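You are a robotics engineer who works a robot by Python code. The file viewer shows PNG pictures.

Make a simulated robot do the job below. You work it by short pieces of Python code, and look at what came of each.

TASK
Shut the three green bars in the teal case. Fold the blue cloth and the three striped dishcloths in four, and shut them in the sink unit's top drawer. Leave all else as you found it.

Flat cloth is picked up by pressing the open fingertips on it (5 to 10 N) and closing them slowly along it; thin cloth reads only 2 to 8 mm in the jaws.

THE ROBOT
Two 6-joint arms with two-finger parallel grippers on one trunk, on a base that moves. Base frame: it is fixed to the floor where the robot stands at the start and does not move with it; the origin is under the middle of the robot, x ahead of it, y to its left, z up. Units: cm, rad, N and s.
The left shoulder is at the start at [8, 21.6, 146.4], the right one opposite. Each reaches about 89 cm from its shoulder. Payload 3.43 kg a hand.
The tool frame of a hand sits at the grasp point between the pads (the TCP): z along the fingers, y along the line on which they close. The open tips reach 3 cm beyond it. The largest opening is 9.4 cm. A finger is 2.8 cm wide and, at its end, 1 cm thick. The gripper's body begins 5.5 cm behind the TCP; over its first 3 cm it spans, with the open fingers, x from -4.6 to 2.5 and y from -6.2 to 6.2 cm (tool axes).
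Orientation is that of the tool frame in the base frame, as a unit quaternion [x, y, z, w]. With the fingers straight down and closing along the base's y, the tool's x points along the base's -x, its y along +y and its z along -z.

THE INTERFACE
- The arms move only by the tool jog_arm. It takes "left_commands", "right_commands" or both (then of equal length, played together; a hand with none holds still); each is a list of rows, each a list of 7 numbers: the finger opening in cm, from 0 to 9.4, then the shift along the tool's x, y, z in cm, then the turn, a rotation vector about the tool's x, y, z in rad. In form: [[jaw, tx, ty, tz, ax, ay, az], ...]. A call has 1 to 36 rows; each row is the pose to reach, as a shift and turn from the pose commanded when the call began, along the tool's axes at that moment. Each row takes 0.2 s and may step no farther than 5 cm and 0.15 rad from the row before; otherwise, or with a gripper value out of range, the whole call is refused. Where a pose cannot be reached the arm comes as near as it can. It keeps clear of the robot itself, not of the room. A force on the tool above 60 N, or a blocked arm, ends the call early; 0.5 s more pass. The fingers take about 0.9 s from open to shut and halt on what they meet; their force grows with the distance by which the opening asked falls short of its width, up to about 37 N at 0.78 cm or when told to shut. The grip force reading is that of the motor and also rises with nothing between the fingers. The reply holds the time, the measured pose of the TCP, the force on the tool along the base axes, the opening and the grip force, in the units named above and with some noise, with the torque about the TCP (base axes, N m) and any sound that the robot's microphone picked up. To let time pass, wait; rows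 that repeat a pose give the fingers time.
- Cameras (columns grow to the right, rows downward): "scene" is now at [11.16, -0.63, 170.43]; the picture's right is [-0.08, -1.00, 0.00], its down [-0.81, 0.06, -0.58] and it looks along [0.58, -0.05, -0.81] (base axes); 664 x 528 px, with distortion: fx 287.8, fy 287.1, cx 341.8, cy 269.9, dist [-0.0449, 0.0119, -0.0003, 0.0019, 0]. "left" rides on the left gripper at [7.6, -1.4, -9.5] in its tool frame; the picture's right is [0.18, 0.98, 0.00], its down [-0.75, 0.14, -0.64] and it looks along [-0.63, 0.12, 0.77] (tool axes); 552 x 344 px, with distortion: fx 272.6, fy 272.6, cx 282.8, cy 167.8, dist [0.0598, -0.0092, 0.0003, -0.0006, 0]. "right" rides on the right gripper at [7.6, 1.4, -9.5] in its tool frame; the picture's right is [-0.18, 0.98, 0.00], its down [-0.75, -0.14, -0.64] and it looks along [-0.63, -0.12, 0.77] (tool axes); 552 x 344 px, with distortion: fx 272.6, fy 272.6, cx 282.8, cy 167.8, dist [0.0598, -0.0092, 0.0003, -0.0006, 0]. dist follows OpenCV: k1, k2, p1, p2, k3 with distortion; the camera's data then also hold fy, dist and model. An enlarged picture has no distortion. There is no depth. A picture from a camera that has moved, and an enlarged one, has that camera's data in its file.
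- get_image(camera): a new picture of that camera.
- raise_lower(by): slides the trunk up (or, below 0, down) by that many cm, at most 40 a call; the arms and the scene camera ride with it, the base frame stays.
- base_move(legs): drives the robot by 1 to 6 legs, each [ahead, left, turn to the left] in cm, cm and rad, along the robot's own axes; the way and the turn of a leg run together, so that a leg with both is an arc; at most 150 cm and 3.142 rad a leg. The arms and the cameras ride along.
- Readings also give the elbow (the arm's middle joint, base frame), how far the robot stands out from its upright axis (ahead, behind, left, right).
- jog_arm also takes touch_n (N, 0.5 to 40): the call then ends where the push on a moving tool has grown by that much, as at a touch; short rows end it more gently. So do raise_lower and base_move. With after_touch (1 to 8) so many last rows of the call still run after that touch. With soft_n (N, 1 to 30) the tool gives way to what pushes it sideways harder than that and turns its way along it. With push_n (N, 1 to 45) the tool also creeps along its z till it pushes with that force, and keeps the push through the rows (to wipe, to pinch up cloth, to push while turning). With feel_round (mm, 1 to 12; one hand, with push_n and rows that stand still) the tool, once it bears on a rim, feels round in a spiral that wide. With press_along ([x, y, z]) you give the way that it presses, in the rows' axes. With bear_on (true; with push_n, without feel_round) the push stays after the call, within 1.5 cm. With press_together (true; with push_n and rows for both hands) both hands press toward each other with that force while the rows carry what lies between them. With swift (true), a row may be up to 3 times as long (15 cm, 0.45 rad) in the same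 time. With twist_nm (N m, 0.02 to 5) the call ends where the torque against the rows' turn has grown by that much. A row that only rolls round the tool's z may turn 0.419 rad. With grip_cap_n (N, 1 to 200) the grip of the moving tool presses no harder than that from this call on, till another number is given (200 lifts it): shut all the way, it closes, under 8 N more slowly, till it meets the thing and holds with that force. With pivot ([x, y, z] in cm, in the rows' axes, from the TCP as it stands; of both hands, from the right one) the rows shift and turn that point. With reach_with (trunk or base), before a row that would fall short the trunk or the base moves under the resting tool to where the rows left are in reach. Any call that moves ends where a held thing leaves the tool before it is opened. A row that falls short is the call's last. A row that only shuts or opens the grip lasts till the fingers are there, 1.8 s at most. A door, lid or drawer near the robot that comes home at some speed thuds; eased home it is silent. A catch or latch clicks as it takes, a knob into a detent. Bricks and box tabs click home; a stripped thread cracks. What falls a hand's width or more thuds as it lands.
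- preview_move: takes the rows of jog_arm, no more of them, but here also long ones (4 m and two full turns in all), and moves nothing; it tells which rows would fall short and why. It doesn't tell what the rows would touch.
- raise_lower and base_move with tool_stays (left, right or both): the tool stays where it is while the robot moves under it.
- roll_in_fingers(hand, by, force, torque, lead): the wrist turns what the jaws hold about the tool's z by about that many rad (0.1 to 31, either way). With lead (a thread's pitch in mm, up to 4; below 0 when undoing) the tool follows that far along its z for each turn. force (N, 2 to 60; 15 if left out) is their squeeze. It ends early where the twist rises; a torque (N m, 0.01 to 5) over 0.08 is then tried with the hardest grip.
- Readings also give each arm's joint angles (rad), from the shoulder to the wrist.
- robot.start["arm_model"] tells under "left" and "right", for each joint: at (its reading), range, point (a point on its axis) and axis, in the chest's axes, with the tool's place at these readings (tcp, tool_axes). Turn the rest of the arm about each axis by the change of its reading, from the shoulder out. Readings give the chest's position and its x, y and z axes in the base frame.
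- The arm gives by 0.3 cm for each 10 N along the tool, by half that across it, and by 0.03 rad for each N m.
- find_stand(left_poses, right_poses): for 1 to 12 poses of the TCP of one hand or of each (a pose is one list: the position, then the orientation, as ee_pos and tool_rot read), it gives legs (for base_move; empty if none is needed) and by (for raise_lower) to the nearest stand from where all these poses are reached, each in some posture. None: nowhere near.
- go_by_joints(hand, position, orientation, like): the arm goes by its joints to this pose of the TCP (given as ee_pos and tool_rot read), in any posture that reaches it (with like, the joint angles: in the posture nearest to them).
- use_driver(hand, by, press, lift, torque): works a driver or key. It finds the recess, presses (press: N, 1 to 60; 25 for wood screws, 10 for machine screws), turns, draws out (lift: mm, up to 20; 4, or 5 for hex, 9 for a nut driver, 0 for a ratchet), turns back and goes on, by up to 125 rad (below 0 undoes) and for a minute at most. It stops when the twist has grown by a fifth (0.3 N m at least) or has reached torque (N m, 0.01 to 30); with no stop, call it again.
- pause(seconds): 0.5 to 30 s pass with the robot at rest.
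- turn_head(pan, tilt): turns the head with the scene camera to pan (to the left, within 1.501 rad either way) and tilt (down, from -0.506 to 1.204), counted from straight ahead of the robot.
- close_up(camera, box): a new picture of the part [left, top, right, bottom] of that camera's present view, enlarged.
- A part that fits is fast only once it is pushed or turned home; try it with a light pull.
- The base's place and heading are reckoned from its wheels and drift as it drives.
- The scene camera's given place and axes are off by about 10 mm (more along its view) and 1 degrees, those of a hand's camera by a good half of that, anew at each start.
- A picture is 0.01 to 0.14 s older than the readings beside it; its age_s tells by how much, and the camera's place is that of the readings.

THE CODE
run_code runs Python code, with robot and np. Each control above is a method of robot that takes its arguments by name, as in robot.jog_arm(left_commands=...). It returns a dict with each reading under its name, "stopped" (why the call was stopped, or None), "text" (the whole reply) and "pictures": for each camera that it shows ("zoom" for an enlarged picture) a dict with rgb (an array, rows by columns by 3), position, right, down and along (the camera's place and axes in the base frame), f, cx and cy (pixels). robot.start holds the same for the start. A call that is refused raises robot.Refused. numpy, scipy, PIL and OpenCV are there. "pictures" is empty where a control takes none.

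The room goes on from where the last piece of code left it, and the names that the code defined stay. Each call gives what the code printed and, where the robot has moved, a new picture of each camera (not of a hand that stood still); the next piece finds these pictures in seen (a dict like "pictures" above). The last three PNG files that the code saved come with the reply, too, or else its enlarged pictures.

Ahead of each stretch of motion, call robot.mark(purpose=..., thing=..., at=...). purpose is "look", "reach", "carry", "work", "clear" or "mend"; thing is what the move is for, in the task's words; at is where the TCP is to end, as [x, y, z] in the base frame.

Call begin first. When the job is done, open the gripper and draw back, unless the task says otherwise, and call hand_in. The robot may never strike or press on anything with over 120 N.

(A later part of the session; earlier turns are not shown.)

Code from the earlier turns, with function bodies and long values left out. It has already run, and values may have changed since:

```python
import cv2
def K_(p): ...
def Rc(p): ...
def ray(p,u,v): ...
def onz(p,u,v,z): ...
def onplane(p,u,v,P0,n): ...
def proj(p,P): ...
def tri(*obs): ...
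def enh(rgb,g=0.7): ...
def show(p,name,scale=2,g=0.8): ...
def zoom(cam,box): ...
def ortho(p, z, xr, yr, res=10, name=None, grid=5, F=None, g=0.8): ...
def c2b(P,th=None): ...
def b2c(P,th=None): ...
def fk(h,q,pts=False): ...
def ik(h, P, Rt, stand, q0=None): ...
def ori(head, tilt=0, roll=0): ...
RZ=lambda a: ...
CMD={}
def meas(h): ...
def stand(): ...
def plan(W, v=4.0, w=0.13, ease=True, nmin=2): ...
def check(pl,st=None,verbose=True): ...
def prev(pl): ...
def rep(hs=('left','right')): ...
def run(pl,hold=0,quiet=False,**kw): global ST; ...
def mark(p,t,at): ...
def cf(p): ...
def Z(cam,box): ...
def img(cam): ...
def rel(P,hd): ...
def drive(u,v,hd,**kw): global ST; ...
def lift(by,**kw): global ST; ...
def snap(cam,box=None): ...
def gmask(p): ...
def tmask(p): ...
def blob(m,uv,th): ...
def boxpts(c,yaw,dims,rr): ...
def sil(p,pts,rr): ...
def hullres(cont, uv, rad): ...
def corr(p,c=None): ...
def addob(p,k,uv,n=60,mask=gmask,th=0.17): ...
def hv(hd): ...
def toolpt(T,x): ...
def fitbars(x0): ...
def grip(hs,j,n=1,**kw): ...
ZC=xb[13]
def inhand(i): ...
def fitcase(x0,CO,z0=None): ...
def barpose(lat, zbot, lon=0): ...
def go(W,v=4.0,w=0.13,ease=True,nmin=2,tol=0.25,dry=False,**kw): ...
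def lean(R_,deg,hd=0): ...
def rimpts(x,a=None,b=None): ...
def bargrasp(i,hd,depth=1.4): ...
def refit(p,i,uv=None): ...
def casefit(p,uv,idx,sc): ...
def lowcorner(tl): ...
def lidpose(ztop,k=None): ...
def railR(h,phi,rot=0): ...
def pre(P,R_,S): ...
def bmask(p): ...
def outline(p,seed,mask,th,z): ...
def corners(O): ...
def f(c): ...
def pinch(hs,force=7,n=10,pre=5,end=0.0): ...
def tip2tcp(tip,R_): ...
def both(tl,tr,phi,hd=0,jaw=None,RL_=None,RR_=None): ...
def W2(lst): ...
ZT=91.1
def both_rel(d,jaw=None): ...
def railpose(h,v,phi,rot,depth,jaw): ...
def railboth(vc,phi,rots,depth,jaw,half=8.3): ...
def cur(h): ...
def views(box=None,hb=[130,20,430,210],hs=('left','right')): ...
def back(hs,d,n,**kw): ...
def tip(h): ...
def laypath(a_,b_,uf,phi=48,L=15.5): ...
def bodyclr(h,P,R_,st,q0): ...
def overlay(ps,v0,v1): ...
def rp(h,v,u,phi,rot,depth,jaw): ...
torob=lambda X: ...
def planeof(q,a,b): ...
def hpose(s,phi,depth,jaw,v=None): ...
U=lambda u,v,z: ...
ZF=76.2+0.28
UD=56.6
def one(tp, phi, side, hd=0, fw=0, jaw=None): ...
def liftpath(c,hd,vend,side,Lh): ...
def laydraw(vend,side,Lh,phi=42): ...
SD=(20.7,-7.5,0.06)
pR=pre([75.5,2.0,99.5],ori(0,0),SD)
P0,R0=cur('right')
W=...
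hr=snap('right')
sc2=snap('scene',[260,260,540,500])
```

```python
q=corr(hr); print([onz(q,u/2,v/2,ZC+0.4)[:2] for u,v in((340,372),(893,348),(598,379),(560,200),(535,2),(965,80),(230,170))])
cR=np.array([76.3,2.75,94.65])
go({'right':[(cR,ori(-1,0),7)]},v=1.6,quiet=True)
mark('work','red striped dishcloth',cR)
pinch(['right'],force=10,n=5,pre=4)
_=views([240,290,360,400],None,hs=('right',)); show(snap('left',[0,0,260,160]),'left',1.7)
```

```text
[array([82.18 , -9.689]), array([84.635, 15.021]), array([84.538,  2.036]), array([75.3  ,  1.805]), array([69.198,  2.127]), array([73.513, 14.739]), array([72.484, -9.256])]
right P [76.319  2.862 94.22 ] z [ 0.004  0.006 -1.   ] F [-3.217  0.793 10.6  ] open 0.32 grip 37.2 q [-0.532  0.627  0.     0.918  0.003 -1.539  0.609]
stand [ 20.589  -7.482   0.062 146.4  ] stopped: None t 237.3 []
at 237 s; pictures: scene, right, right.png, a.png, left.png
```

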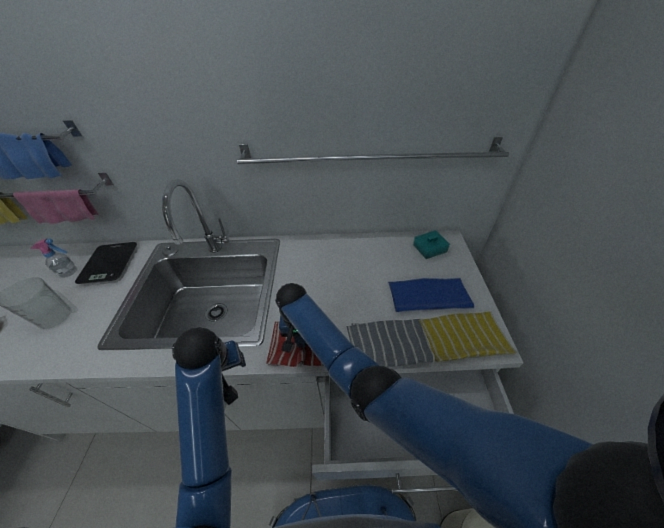

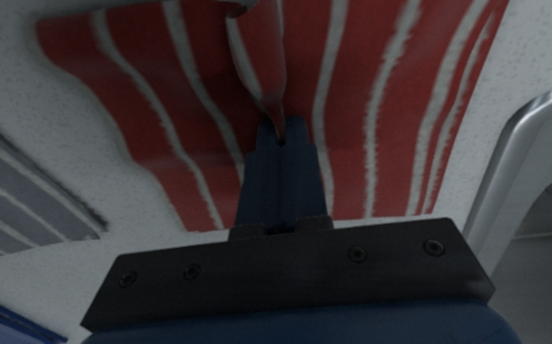

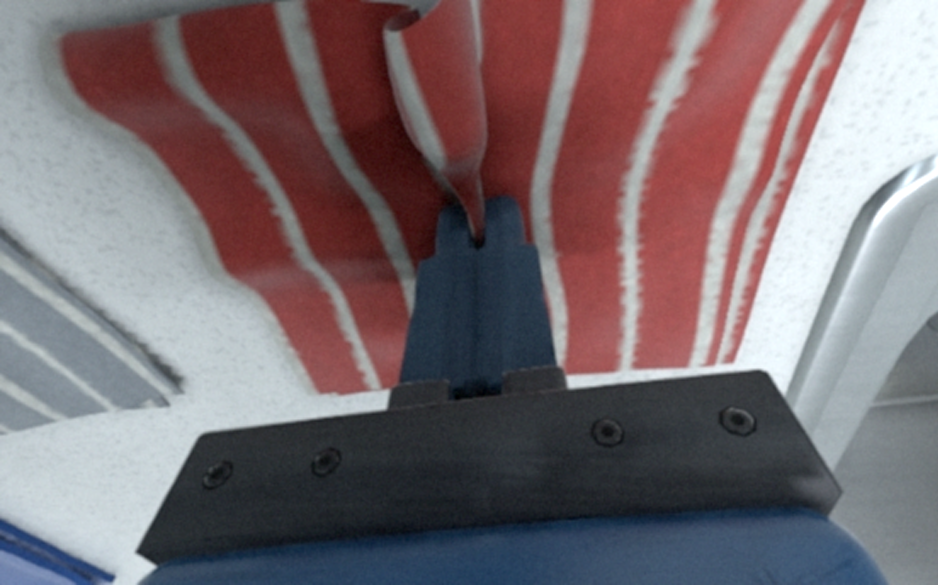

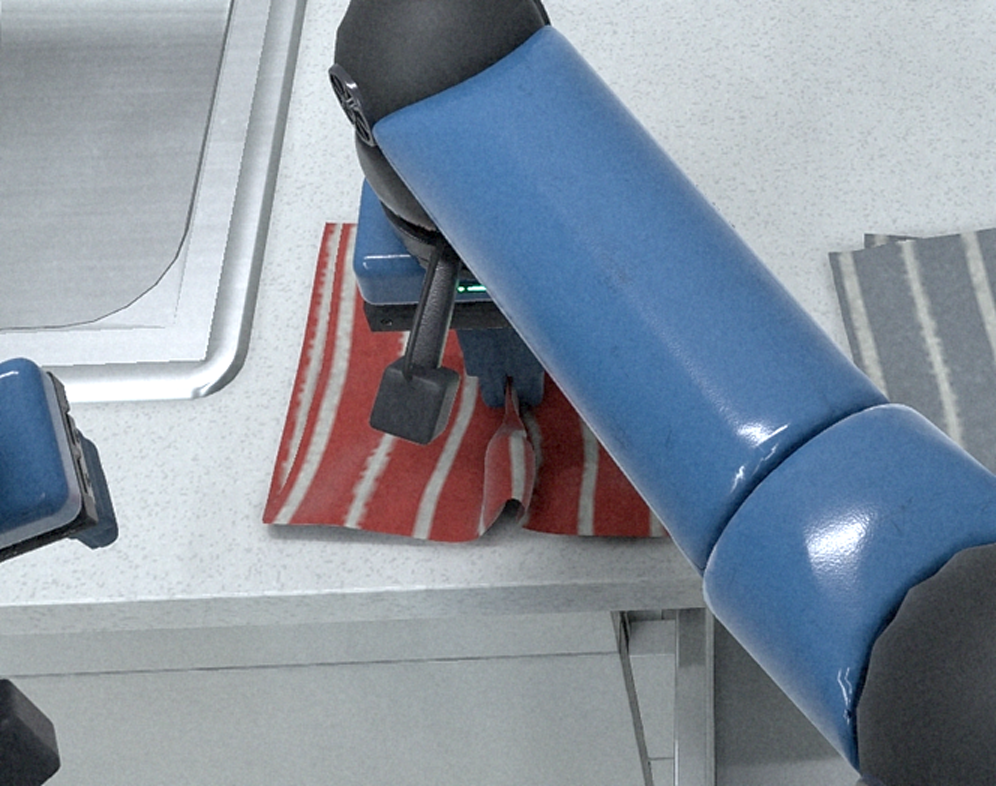

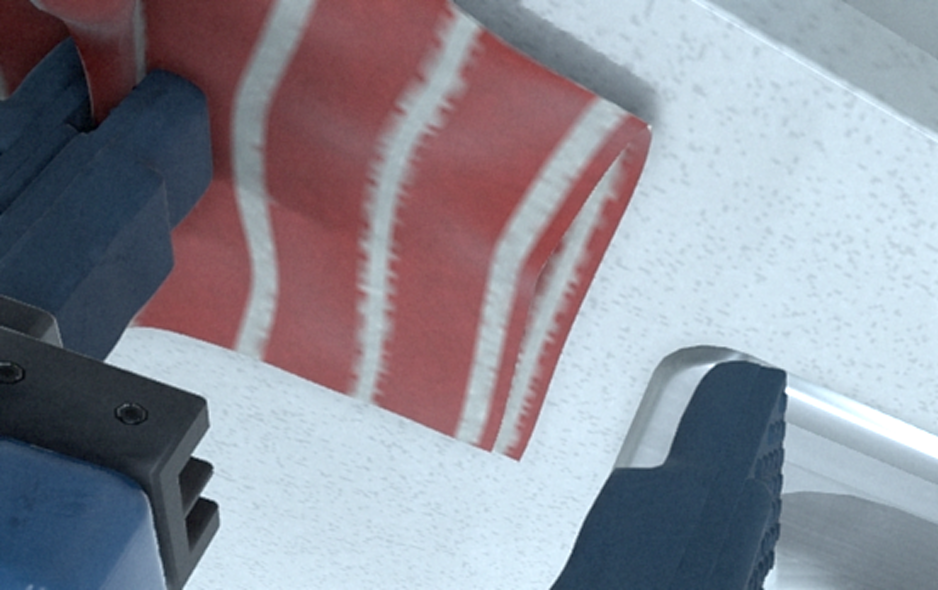

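```python
lift(4)
c=tip('right')
go({'right':[one([c[0],c[1],ZT+10.5],0,1,-1)]},v=1.5)
_=views([230,280,370,400],None,hs=('right',)); show(snap('left'),'left',2)
```

```text
left P [ 63.518  19.183 110.04 ] z [ 0.291  0.11  -0.95 ] F [0.327 0.153 2.1  ] open 6.0 grip 0.2 q [ 0.016 -0.038  0.     2.234 -0.091 -1.888  0.225]
right P [76.319  2.862 97.71 ] z [-0.002  0.004 -1.   ] F [-2.246  1.859 -0.5  ] open 0.32 grip 36.9 q [-0.532  0.627  0.     0.906  0.003 -1.531  0.609]
stand [ 20.767  -7.439   0.062 150.36 ] stopped: None t 238.4 []
right P [ 76.225   2.846 104.66 ] z [-0.    -0.004 -1.   ] F [-2.622 -0.613 -0.8  ] open 0.32 grip 37.5 q [-0.536  0.616  0.     1.141 -0.002 -1.759  0.613]
stand [ 20.735  -7.454   0.062 150.36 ] stopped: None t 240.0 []
at 241 s; pictures: scene, right, left, right.png, a.png, left.png
```

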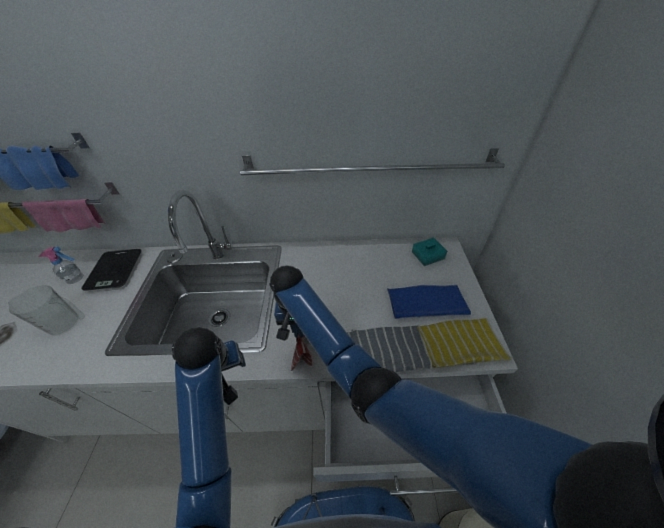

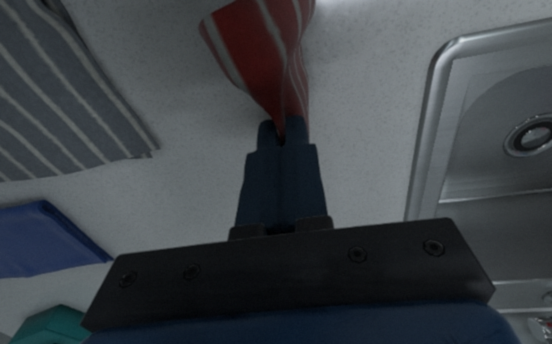

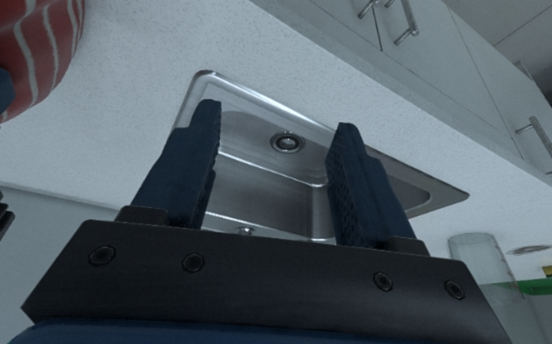

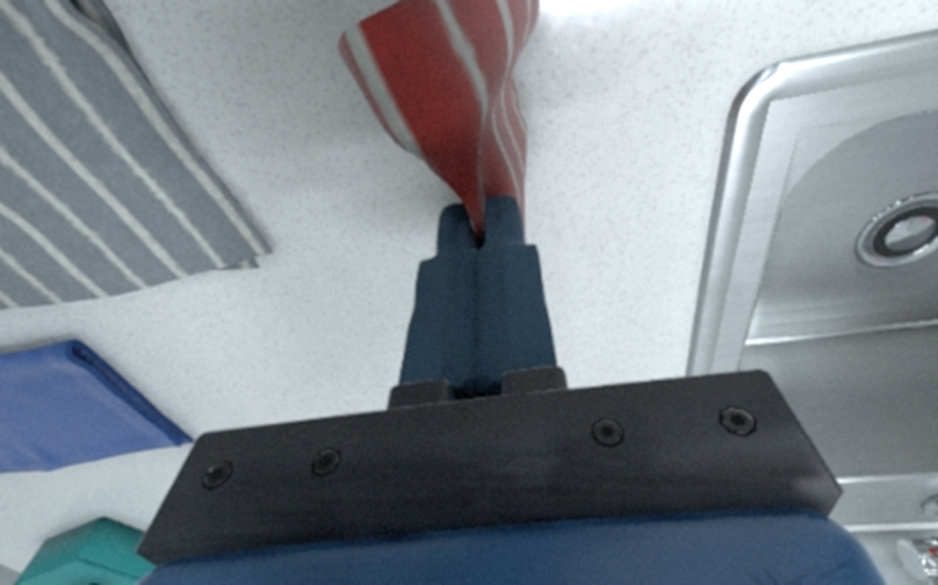

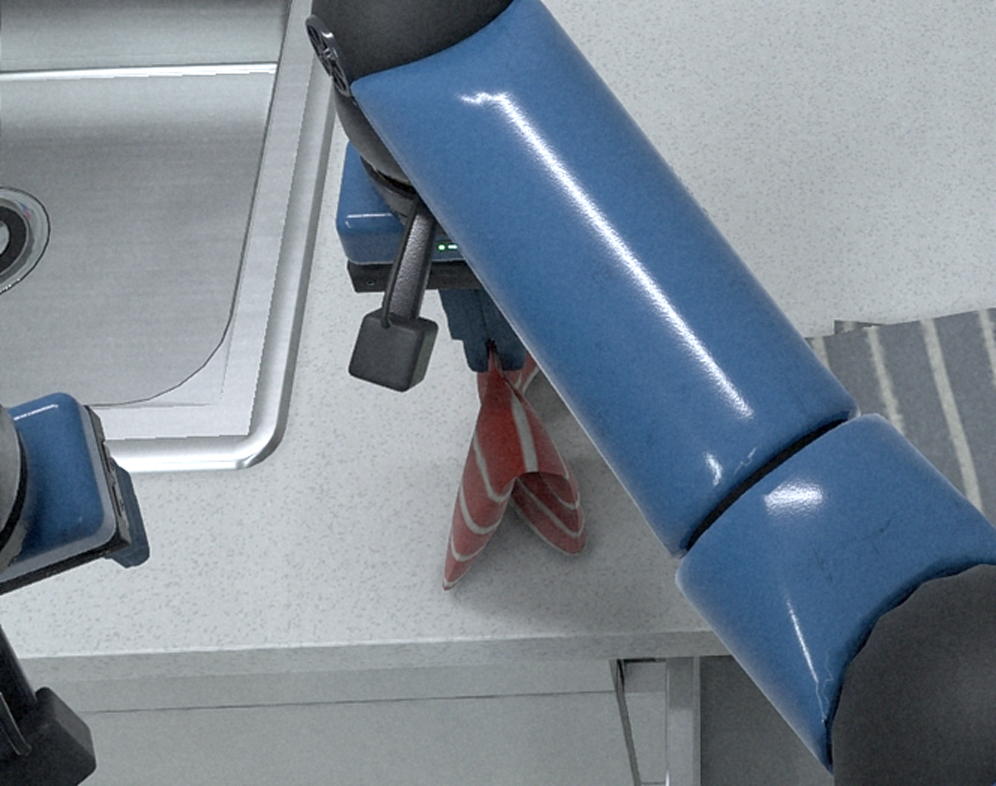

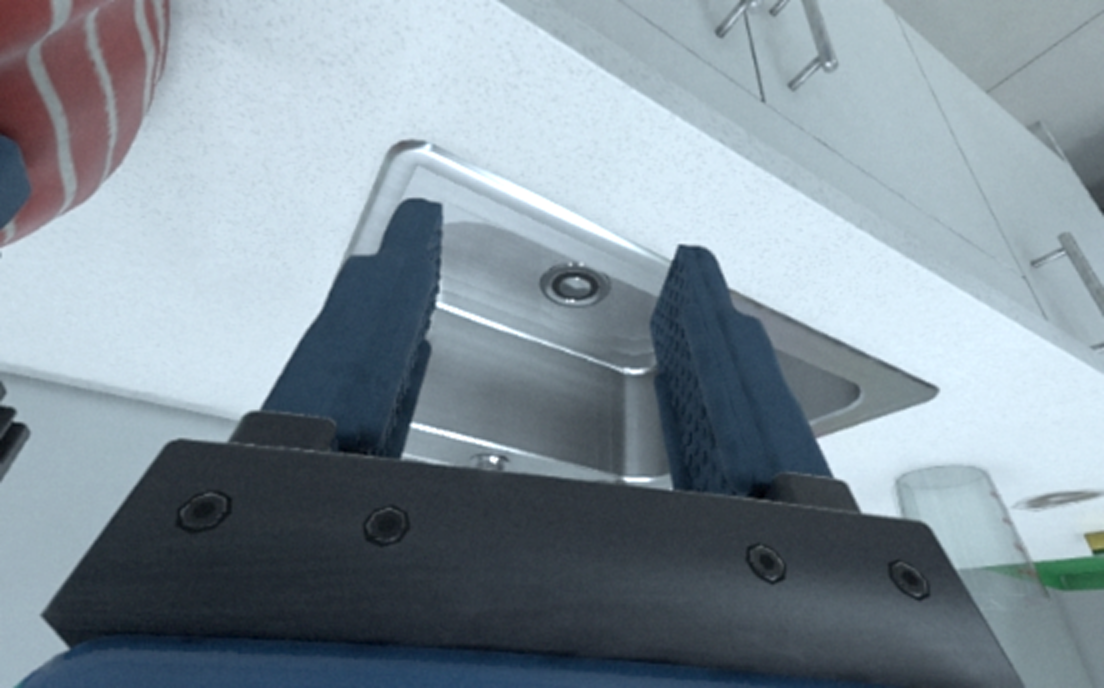

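```python
mark('carry','red striped dishcloth',[UD,-18.5,80.6])
W={'right':[one([72,2,ZT+12.3],2,1,-1,fw=2),one([62,-4,ZT+12],10,1,-1,fw=5),one([UD,-8.6,ZT+6],24,1,-1,fw=1),one([UD,-9,ZF+12.3],36,1,-1)]}
go(W,v=2.6,w=0.1)
_=views([290,370,430,500],None,hs=('right',))
```

```text
right P [ 56.53  -10.857  91.26 ] z [ 0.015  0.583 -0.812] F [-2.061  0.415  2.   ] open 0.32 grip 36.9 q [-0.152 -0.227  0.     1.716  0.618 -1.365  0.141]
stand [ 20.735  -7.454   0.062 150.36 ] stopped: None t 244.9 []
at 245 s; pictures: scene, right, right.png, a.png
```

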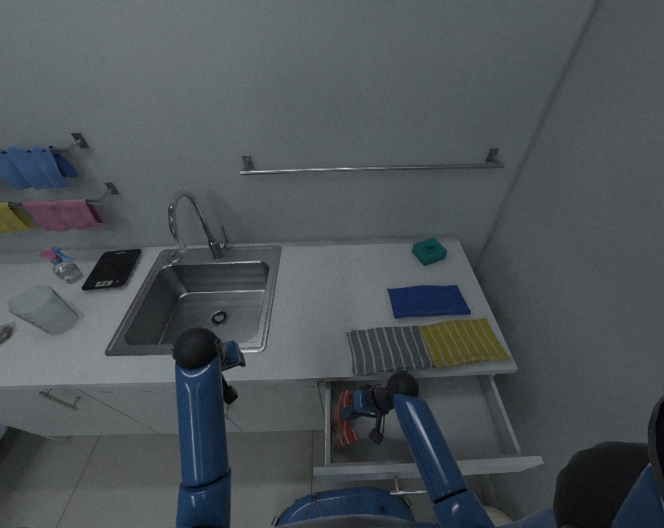

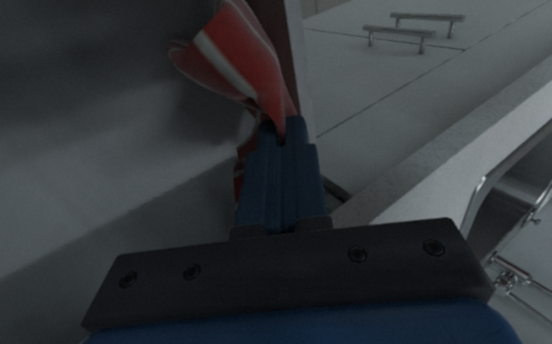

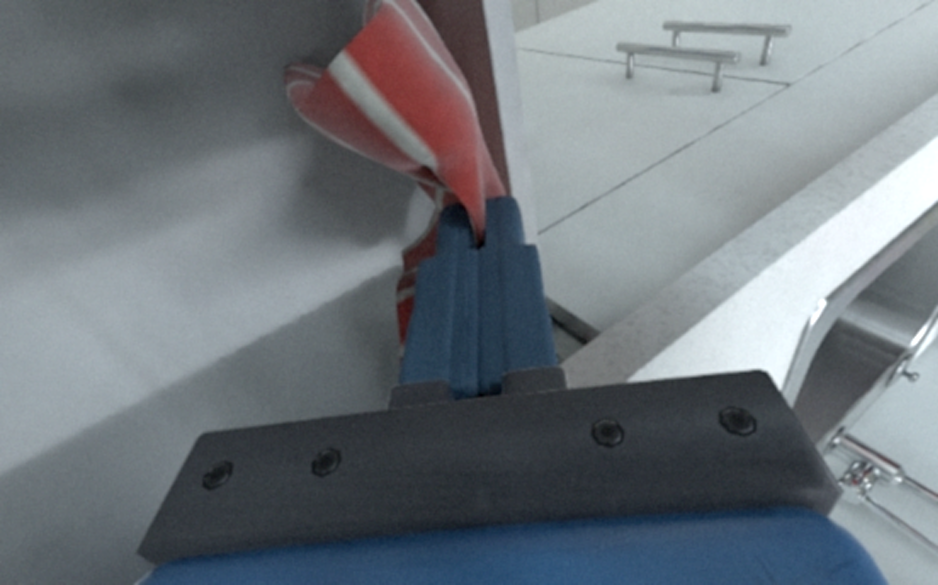

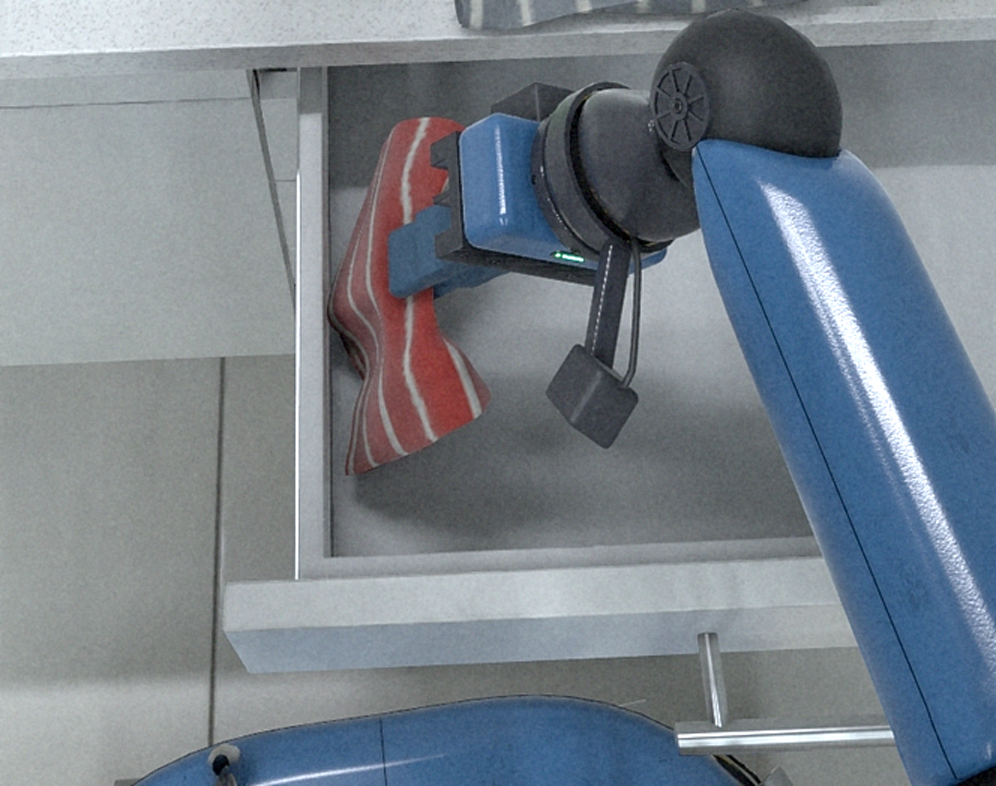

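```python
W={'right':[one([UD,-10,ZF+9.3],42,1,-1),one([UD,-12.6,ZF+6.0],46,1,-1),one([UD,-15.2,ZF+3.0],49,1,-1),one([UD,-16.2,ZF+2.0],50,1,-1)]}
go(W,v=1.3,w=0.1)
_=views([300,385,420,485],None,hs=('right',))
```

```text
right P [ 56.55  -18.568  80.46 ] z [ 0.015  0.762 -0.647] F [-3.454  1.234  1.2  ] open 0.32 grip 37.3 q [ 0.276 -0.044  0.     1.044  0.876 -1.344 -0.562]
stand [ 20.722  -7.472   0.062 150.36 ] stopped: None t 248.1 []
at 248 s; pictures: scene, right, right.png, a.png
```

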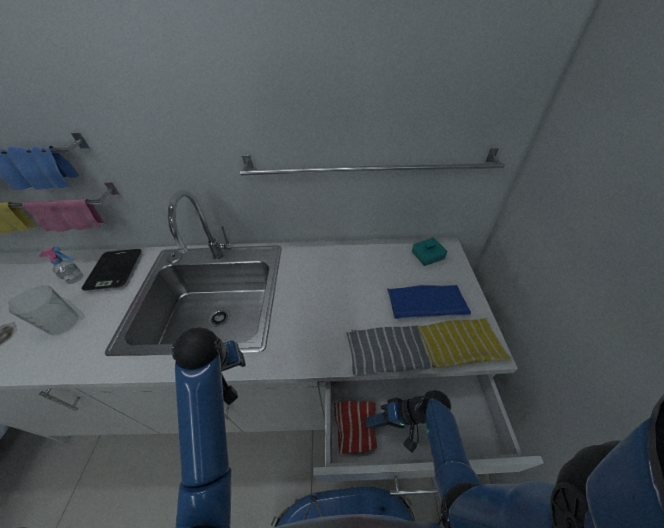

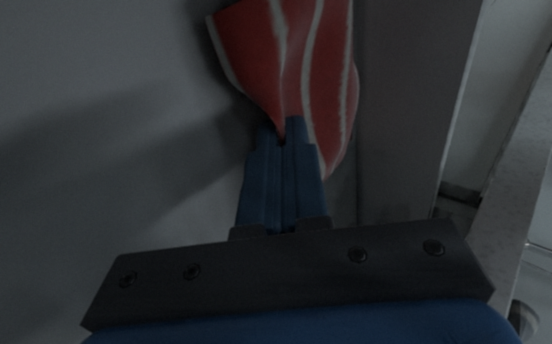

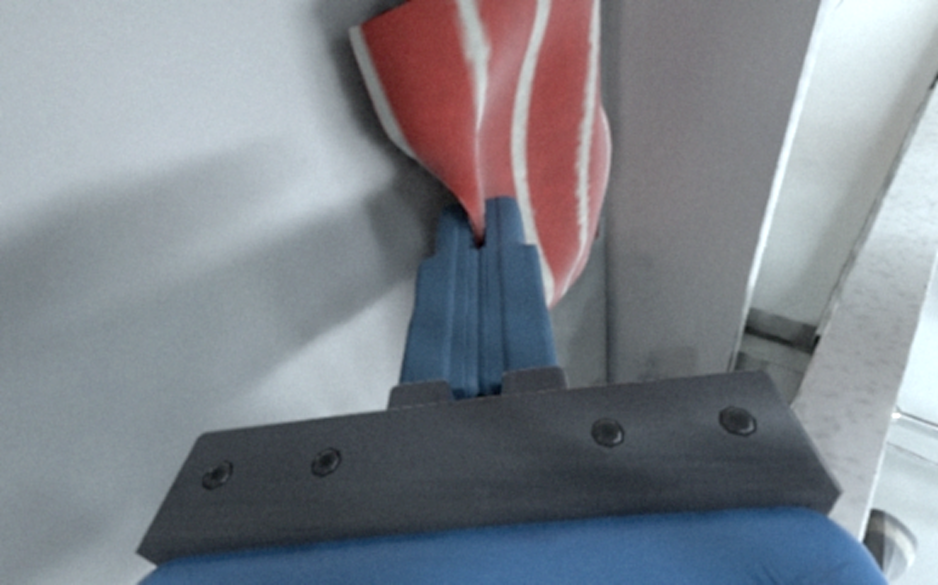

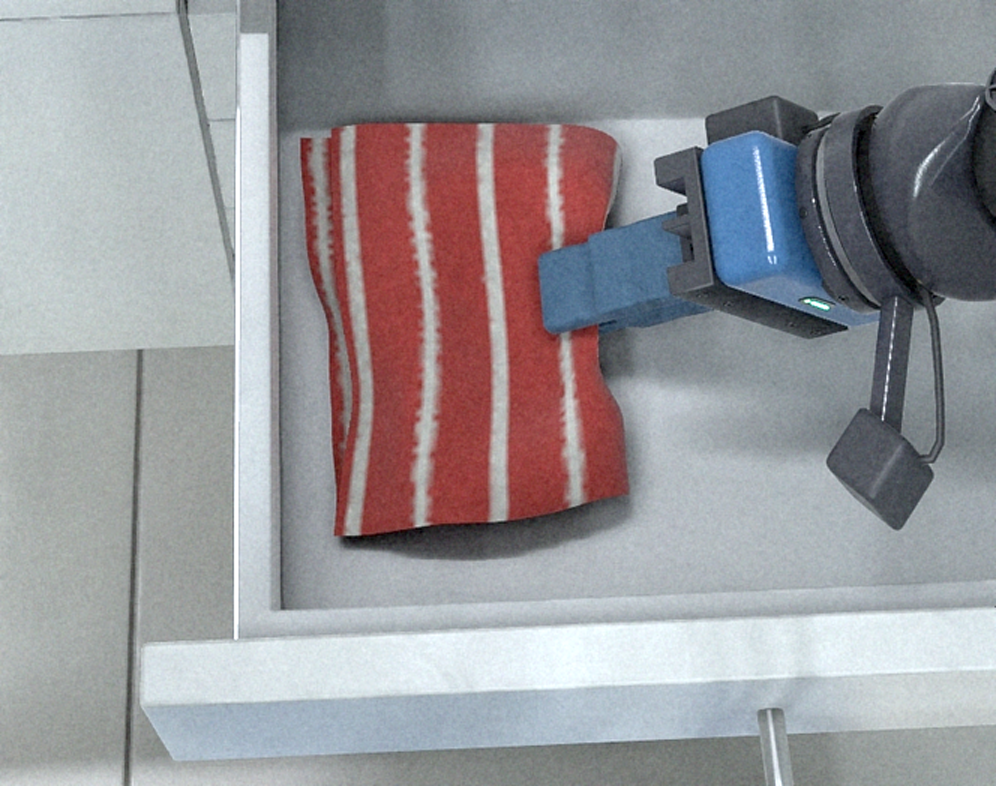

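```python
def release1(side,dv=3.2,up=4.0):
    P,R_=cur('right')
    go({'right':[(P+[0,0,0.3],None,2.4)]},nmin=3,ease=False,quiet=True)
    go({'right':[(P+[0,-side*dv,1.0],None,2.8),(P+[0,-side*(dv+1.2),up],None,3.4)]},v=1.6)
mark('clear','red striped dishcloth',[UD,-23,84.5])
release1(1)
_=views([315,385,415,470],None,hs=('right',))
```

```text
right P [ 56.51  -22.952  84.56 ] z [ 0.016  0.762 -0.647] F [-1.317  1.313  1.   ] open 3.33 grip 0.0 q [ 0.429 -0.091  0.     1.25   0.799 -1.55  -0.534]
stand [ 20.73   -7.484   0.062 150.36 ] stopped: None t 251.1 []
at 251 s; pictures: scene, right, right.png, a.png
```

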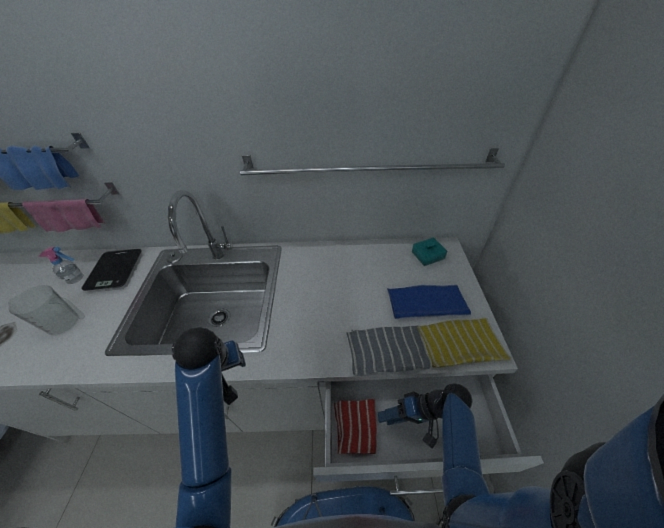

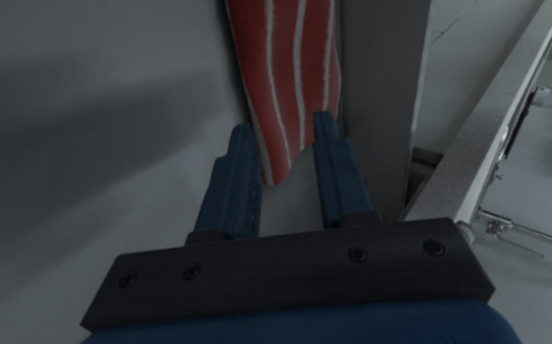

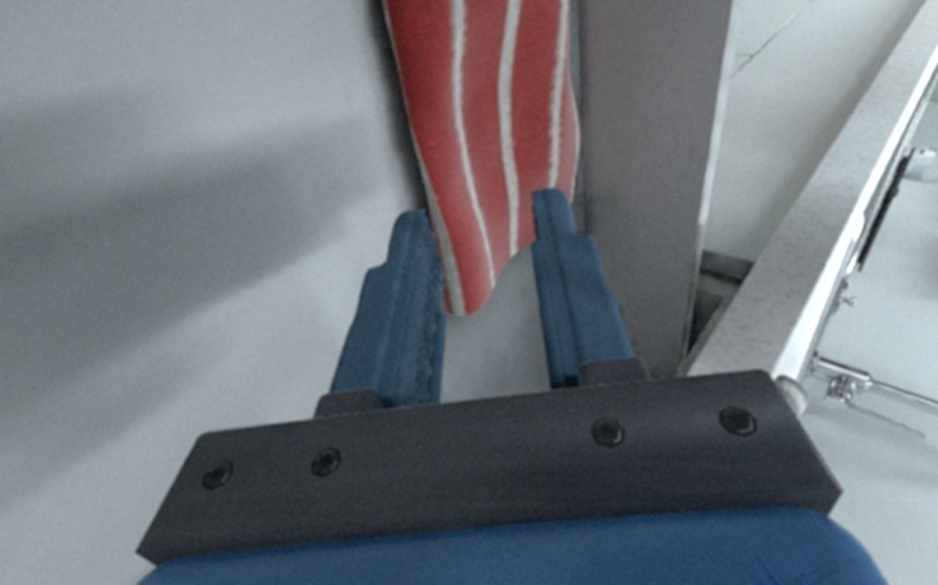

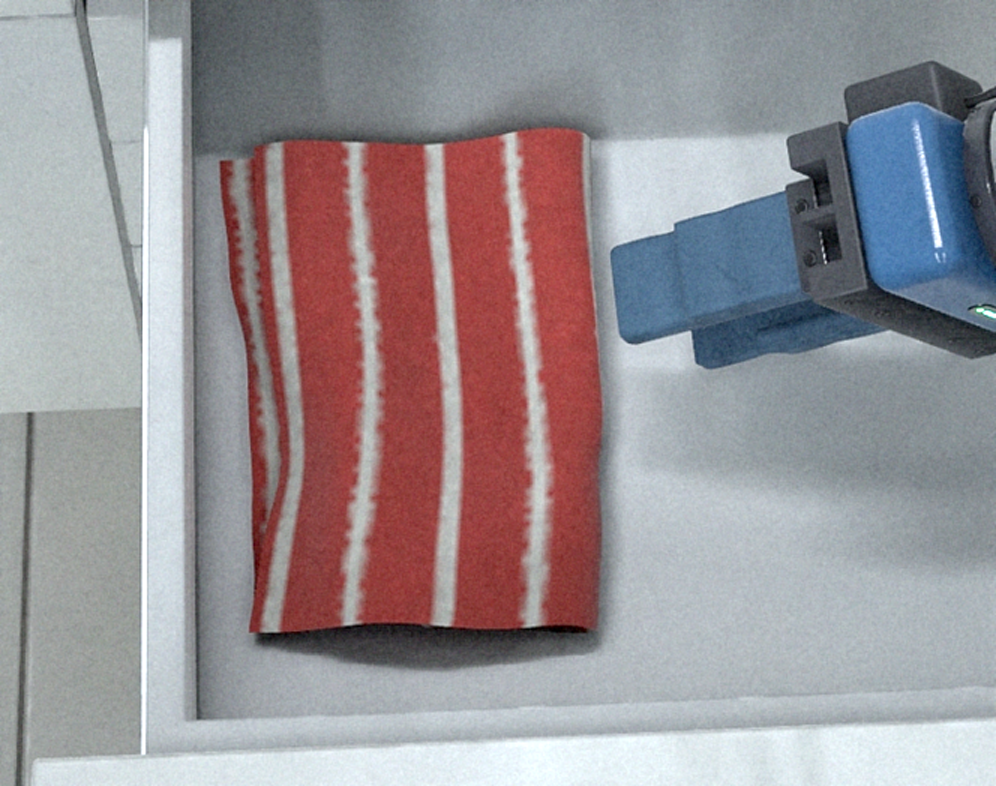

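```python
pr,ps=_[0],_[1]
def white(p):
    a=cv2.GaussianBlur(p['rgb'].astype(np.float32),(0,0),0.8); return a[...,1]/(a[...,0]+5)
def stripe_h(ps,pr,pts,zs=np.arange(76,82,0.05),sc=1.5):
    wr=white(pr); qs,qr=corr(ps),corr(pr)
    for u,v in pts:
        X=np.array([onz(qs,u/sc,v/sc,z) for z in zs]); uv=proj(qr,X)
        ok=(uv[:,1]>0)&(uv[:,1]<wr.shape[0]-1)&(uv[:,0]>0)&(uv[:,0]<wr.shape[1]-1)
        val=np.array([wr[int(b),int(a)] if o else np.nan for (a,b),o in zip(uv,ok)])
        pk=[round(zs[i],1) for i in range(2,len(zs)-2) if val[i]>0.8 and val[i]==np.nanmax(val[max(0,i-8):i+9]) and val[i]>val[i-1]]
        print((u,v),X[30][:2],pk)
stripe_h(ps,pr,[(512,150),(518,250),(528,350),(537,450),(537,540),(434,160),(440,270),(449,380),(452,480),(355,170),(367,300),(369,420)])
p=snap('right',[190,0,380,200]); show(p,'a',2,g=0.6)
p=snap('scene',[328,428,388,468]); show(p,'b',1.5,g=0.5)
```

```text
(512, 150) [ 63.56  -16.779] [np.float64(79.6), np.float64(81.6)]
(518, 250) [ 60.15  -16.607] [np.float64(78.2), np.float64(80.1)]
(528, 350) [ 56.897 -16.583] [np.float64(78.1), np.float64(80.4)]
(537, 450) [ 53.8   -16.525] [np.float64(78.4), np.float64(80.7)]
(537, 540) [ 51.151 -16.206] [np.float64(78.9)]
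(434, 160) [ 63.373 -13.89 ] [np.float64(77.6), np.float64(80.0), np.float64(81.0)]
(440, 270) [ 59.645 -13.759] [np.float64(78.0), np.float64(80.4)]
(449, 380) [ 56.11  -13.739] [np.float64(78.3), np.float64(81.0)]
(452, 480) [ 53.064 -13.546] [np.float64(78.9)]
(355, 170) [ 63.188 -10.979] [np.float64(78.0), np.float64(78.7), np.float64(81.6)]
(367, 300) [ 58.811 -11.091] [np.float64(79.0), np.float64(80.4), np.float64(80.9)]
(369, 420) [ 55.029 -10.877] [np.float64(76.1), np.float64(79.5), np.float64(80.2), np.float64(81.1)]
at 251 s; pictures: a.png, b.png
```

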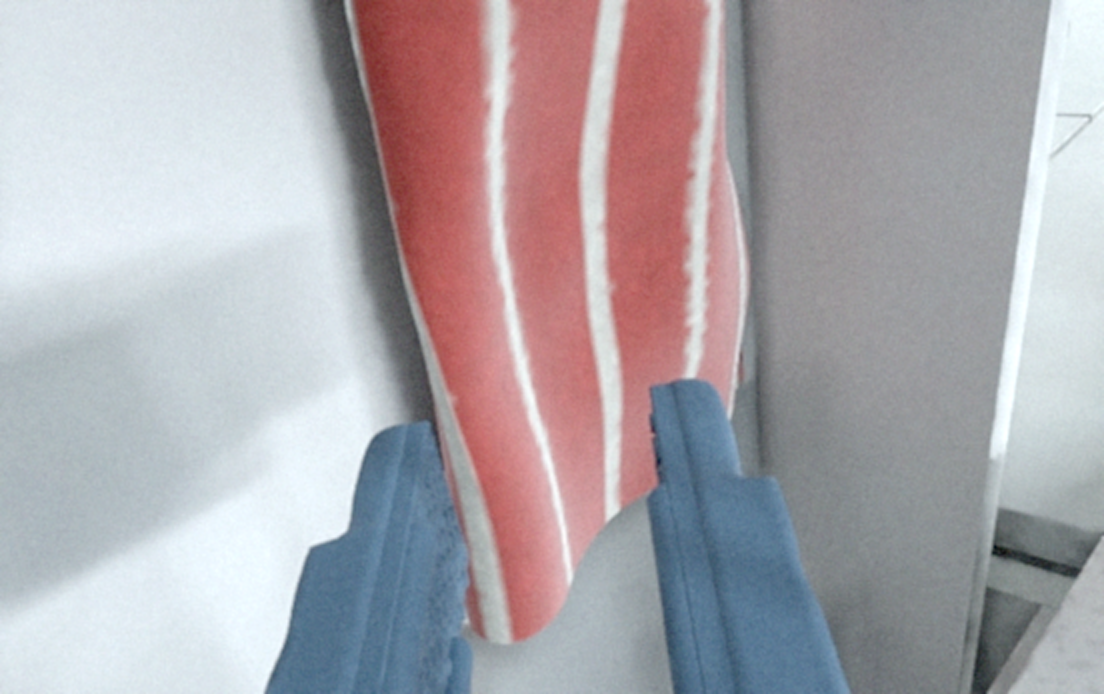

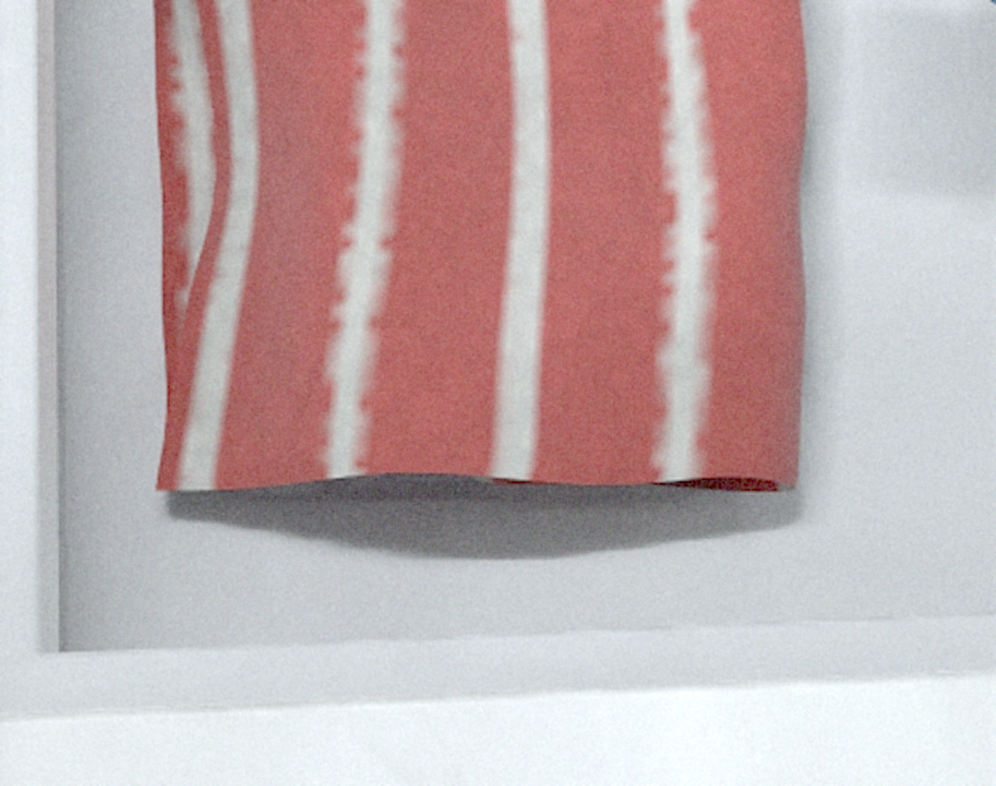

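```python
import inspect
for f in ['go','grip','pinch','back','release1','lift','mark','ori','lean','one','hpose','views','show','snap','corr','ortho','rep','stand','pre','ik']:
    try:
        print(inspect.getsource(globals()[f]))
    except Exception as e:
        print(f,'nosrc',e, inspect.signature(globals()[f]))
rep()
```

```text
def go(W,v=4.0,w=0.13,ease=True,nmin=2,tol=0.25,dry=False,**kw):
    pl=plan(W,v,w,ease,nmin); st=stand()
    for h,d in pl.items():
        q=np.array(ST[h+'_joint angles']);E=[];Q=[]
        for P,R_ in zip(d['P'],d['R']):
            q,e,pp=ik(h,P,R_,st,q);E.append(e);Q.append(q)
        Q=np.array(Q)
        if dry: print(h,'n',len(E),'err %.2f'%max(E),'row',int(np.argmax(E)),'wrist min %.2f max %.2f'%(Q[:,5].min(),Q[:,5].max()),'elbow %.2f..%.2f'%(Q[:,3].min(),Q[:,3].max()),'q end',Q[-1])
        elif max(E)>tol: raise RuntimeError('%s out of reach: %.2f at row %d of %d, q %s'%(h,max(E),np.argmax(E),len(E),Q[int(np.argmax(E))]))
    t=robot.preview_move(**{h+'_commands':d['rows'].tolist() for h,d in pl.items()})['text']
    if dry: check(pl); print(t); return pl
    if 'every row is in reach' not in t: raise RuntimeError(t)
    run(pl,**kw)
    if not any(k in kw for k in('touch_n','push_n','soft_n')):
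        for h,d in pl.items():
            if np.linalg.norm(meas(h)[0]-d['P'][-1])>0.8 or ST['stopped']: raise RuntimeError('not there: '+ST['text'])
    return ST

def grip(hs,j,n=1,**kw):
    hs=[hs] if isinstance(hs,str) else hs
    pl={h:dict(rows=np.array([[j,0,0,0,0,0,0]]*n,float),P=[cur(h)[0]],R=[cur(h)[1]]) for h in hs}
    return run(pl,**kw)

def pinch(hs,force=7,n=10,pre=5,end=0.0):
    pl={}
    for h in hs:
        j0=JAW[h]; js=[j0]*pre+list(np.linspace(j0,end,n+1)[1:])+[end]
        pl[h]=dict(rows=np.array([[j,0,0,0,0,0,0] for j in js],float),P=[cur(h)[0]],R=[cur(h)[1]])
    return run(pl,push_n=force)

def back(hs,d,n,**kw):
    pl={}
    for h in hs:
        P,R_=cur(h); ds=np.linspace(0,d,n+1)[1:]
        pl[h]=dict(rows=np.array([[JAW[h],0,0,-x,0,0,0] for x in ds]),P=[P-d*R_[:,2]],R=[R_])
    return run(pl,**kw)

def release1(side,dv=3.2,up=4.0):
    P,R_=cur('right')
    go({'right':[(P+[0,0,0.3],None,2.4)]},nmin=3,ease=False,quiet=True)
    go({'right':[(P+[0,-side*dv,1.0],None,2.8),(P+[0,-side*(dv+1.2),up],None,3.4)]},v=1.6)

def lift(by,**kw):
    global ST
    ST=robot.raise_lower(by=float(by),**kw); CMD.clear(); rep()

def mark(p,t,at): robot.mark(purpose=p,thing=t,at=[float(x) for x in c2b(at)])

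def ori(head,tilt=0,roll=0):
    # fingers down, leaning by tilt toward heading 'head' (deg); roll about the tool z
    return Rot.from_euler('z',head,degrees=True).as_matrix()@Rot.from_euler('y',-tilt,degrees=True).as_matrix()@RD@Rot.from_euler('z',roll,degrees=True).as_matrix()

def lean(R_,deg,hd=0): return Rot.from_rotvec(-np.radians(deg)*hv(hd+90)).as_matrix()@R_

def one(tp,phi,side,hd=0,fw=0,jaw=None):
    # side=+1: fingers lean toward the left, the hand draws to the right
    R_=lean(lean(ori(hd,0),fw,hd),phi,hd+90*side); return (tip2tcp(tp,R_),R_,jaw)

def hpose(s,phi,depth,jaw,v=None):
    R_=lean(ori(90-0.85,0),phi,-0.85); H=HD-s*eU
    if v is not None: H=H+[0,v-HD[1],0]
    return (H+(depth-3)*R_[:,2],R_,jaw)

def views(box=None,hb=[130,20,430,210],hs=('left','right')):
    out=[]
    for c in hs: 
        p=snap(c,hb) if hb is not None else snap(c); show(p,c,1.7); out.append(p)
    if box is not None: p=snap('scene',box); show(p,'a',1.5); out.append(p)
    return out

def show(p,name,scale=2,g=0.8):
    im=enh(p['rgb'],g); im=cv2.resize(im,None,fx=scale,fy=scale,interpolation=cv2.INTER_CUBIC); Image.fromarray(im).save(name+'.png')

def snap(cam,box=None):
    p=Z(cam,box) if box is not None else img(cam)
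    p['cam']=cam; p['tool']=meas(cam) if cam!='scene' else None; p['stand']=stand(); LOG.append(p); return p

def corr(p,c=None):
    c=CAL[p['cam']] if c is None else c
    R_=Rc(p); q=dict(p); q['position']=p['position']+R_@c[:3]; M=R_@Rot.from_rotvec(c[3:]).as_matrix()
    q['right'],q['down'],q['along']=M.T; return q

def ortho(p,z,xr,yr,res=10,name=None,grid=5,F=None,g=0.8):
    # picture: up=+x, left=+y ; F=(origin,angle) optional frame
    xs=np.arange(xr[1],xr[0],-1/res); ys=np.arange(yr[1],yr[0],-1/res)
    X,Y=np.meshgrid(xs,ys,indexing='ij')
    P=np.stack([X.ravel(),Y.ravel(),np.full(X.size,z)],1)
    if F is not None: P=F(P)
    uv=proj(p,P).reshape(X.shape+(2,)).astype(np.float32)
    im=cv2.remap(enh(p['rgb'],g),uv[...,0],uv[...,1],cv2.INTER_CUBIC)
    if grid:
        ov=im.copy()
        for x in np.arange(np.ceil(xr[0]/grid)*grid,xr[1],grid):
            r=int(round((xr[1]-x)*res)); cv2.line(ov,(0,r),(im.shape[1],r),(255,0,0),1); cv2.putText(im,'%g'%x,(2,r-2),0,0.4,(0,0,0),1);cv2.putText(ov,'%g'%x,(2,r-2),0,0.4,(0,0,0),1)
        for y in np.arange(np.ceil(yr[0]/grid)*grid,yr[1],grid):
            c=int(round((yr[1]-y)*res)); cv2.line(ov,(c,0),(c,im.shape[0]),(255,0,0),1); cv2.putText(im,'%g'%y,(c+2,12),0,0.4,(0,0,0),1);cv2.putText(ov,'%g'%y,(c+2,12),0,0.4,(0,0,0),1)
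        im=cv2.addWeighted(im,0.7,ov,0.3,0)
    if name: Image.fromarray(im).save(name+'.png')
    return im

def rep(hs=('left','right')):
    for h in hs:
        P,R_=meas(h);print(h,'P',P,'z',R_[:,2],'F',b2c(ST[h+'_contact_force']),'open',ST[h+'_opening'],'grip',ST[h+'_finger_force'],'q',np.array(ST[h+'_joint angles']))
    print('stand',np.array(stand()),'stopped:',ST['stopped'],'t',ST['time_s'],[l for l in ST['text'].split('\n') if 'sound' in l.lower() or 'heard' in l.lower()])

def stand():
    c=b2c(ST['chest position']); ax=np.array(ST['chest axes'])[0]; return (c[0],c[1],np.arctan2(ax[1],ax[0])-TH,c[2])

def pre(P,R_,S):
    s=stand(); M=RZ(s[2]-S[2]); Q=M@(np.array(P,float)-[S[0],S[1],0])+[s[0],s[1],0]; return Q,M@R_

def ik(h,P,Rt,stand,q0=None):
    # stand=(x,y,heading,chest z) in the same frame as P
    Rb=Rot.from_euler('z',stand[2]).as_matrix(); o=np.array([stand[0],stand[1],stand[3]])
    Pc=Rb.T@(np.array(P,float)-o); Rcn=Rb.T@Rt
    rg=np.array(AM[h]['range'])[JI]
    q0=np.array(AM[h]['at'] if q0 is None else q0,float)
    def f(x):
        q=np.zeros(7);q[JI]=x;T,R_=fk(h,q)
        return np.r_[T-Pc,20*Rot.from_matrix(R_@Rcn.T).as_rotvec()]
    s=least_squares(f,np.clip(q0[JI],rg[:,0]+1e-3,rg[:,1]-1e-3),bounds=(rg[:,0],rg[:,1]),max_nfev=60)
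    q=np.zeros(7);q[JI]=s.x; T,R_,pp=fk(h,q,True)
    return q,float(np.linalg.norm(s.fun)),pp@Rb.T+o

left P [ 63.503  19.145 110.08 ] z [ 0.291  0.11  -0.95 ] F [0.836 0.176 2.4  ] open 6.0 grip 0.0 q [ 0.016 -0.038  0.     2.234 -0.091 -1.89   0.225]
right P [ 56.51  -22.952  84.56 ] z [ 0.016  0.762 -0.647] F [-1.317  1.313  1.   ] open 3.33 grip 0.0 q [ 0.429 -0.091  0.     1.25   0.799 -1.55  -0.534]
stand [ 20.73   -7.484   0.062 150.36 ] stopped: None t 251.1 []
at 251 s; pictures: none, as the robot has not moved
```

```python
p=snap('scene'); show(p,'full',1.6)
p1=snap('scene',[335,275,520,385]); ortho(corr(p1),91.3,(62,105),(-68,-5),res=14,name='o1')
p2=snap('right'); show(p2,'right',1.8)
```

```text
at 251 s; pictures: full.png, o1.png, right.png
```

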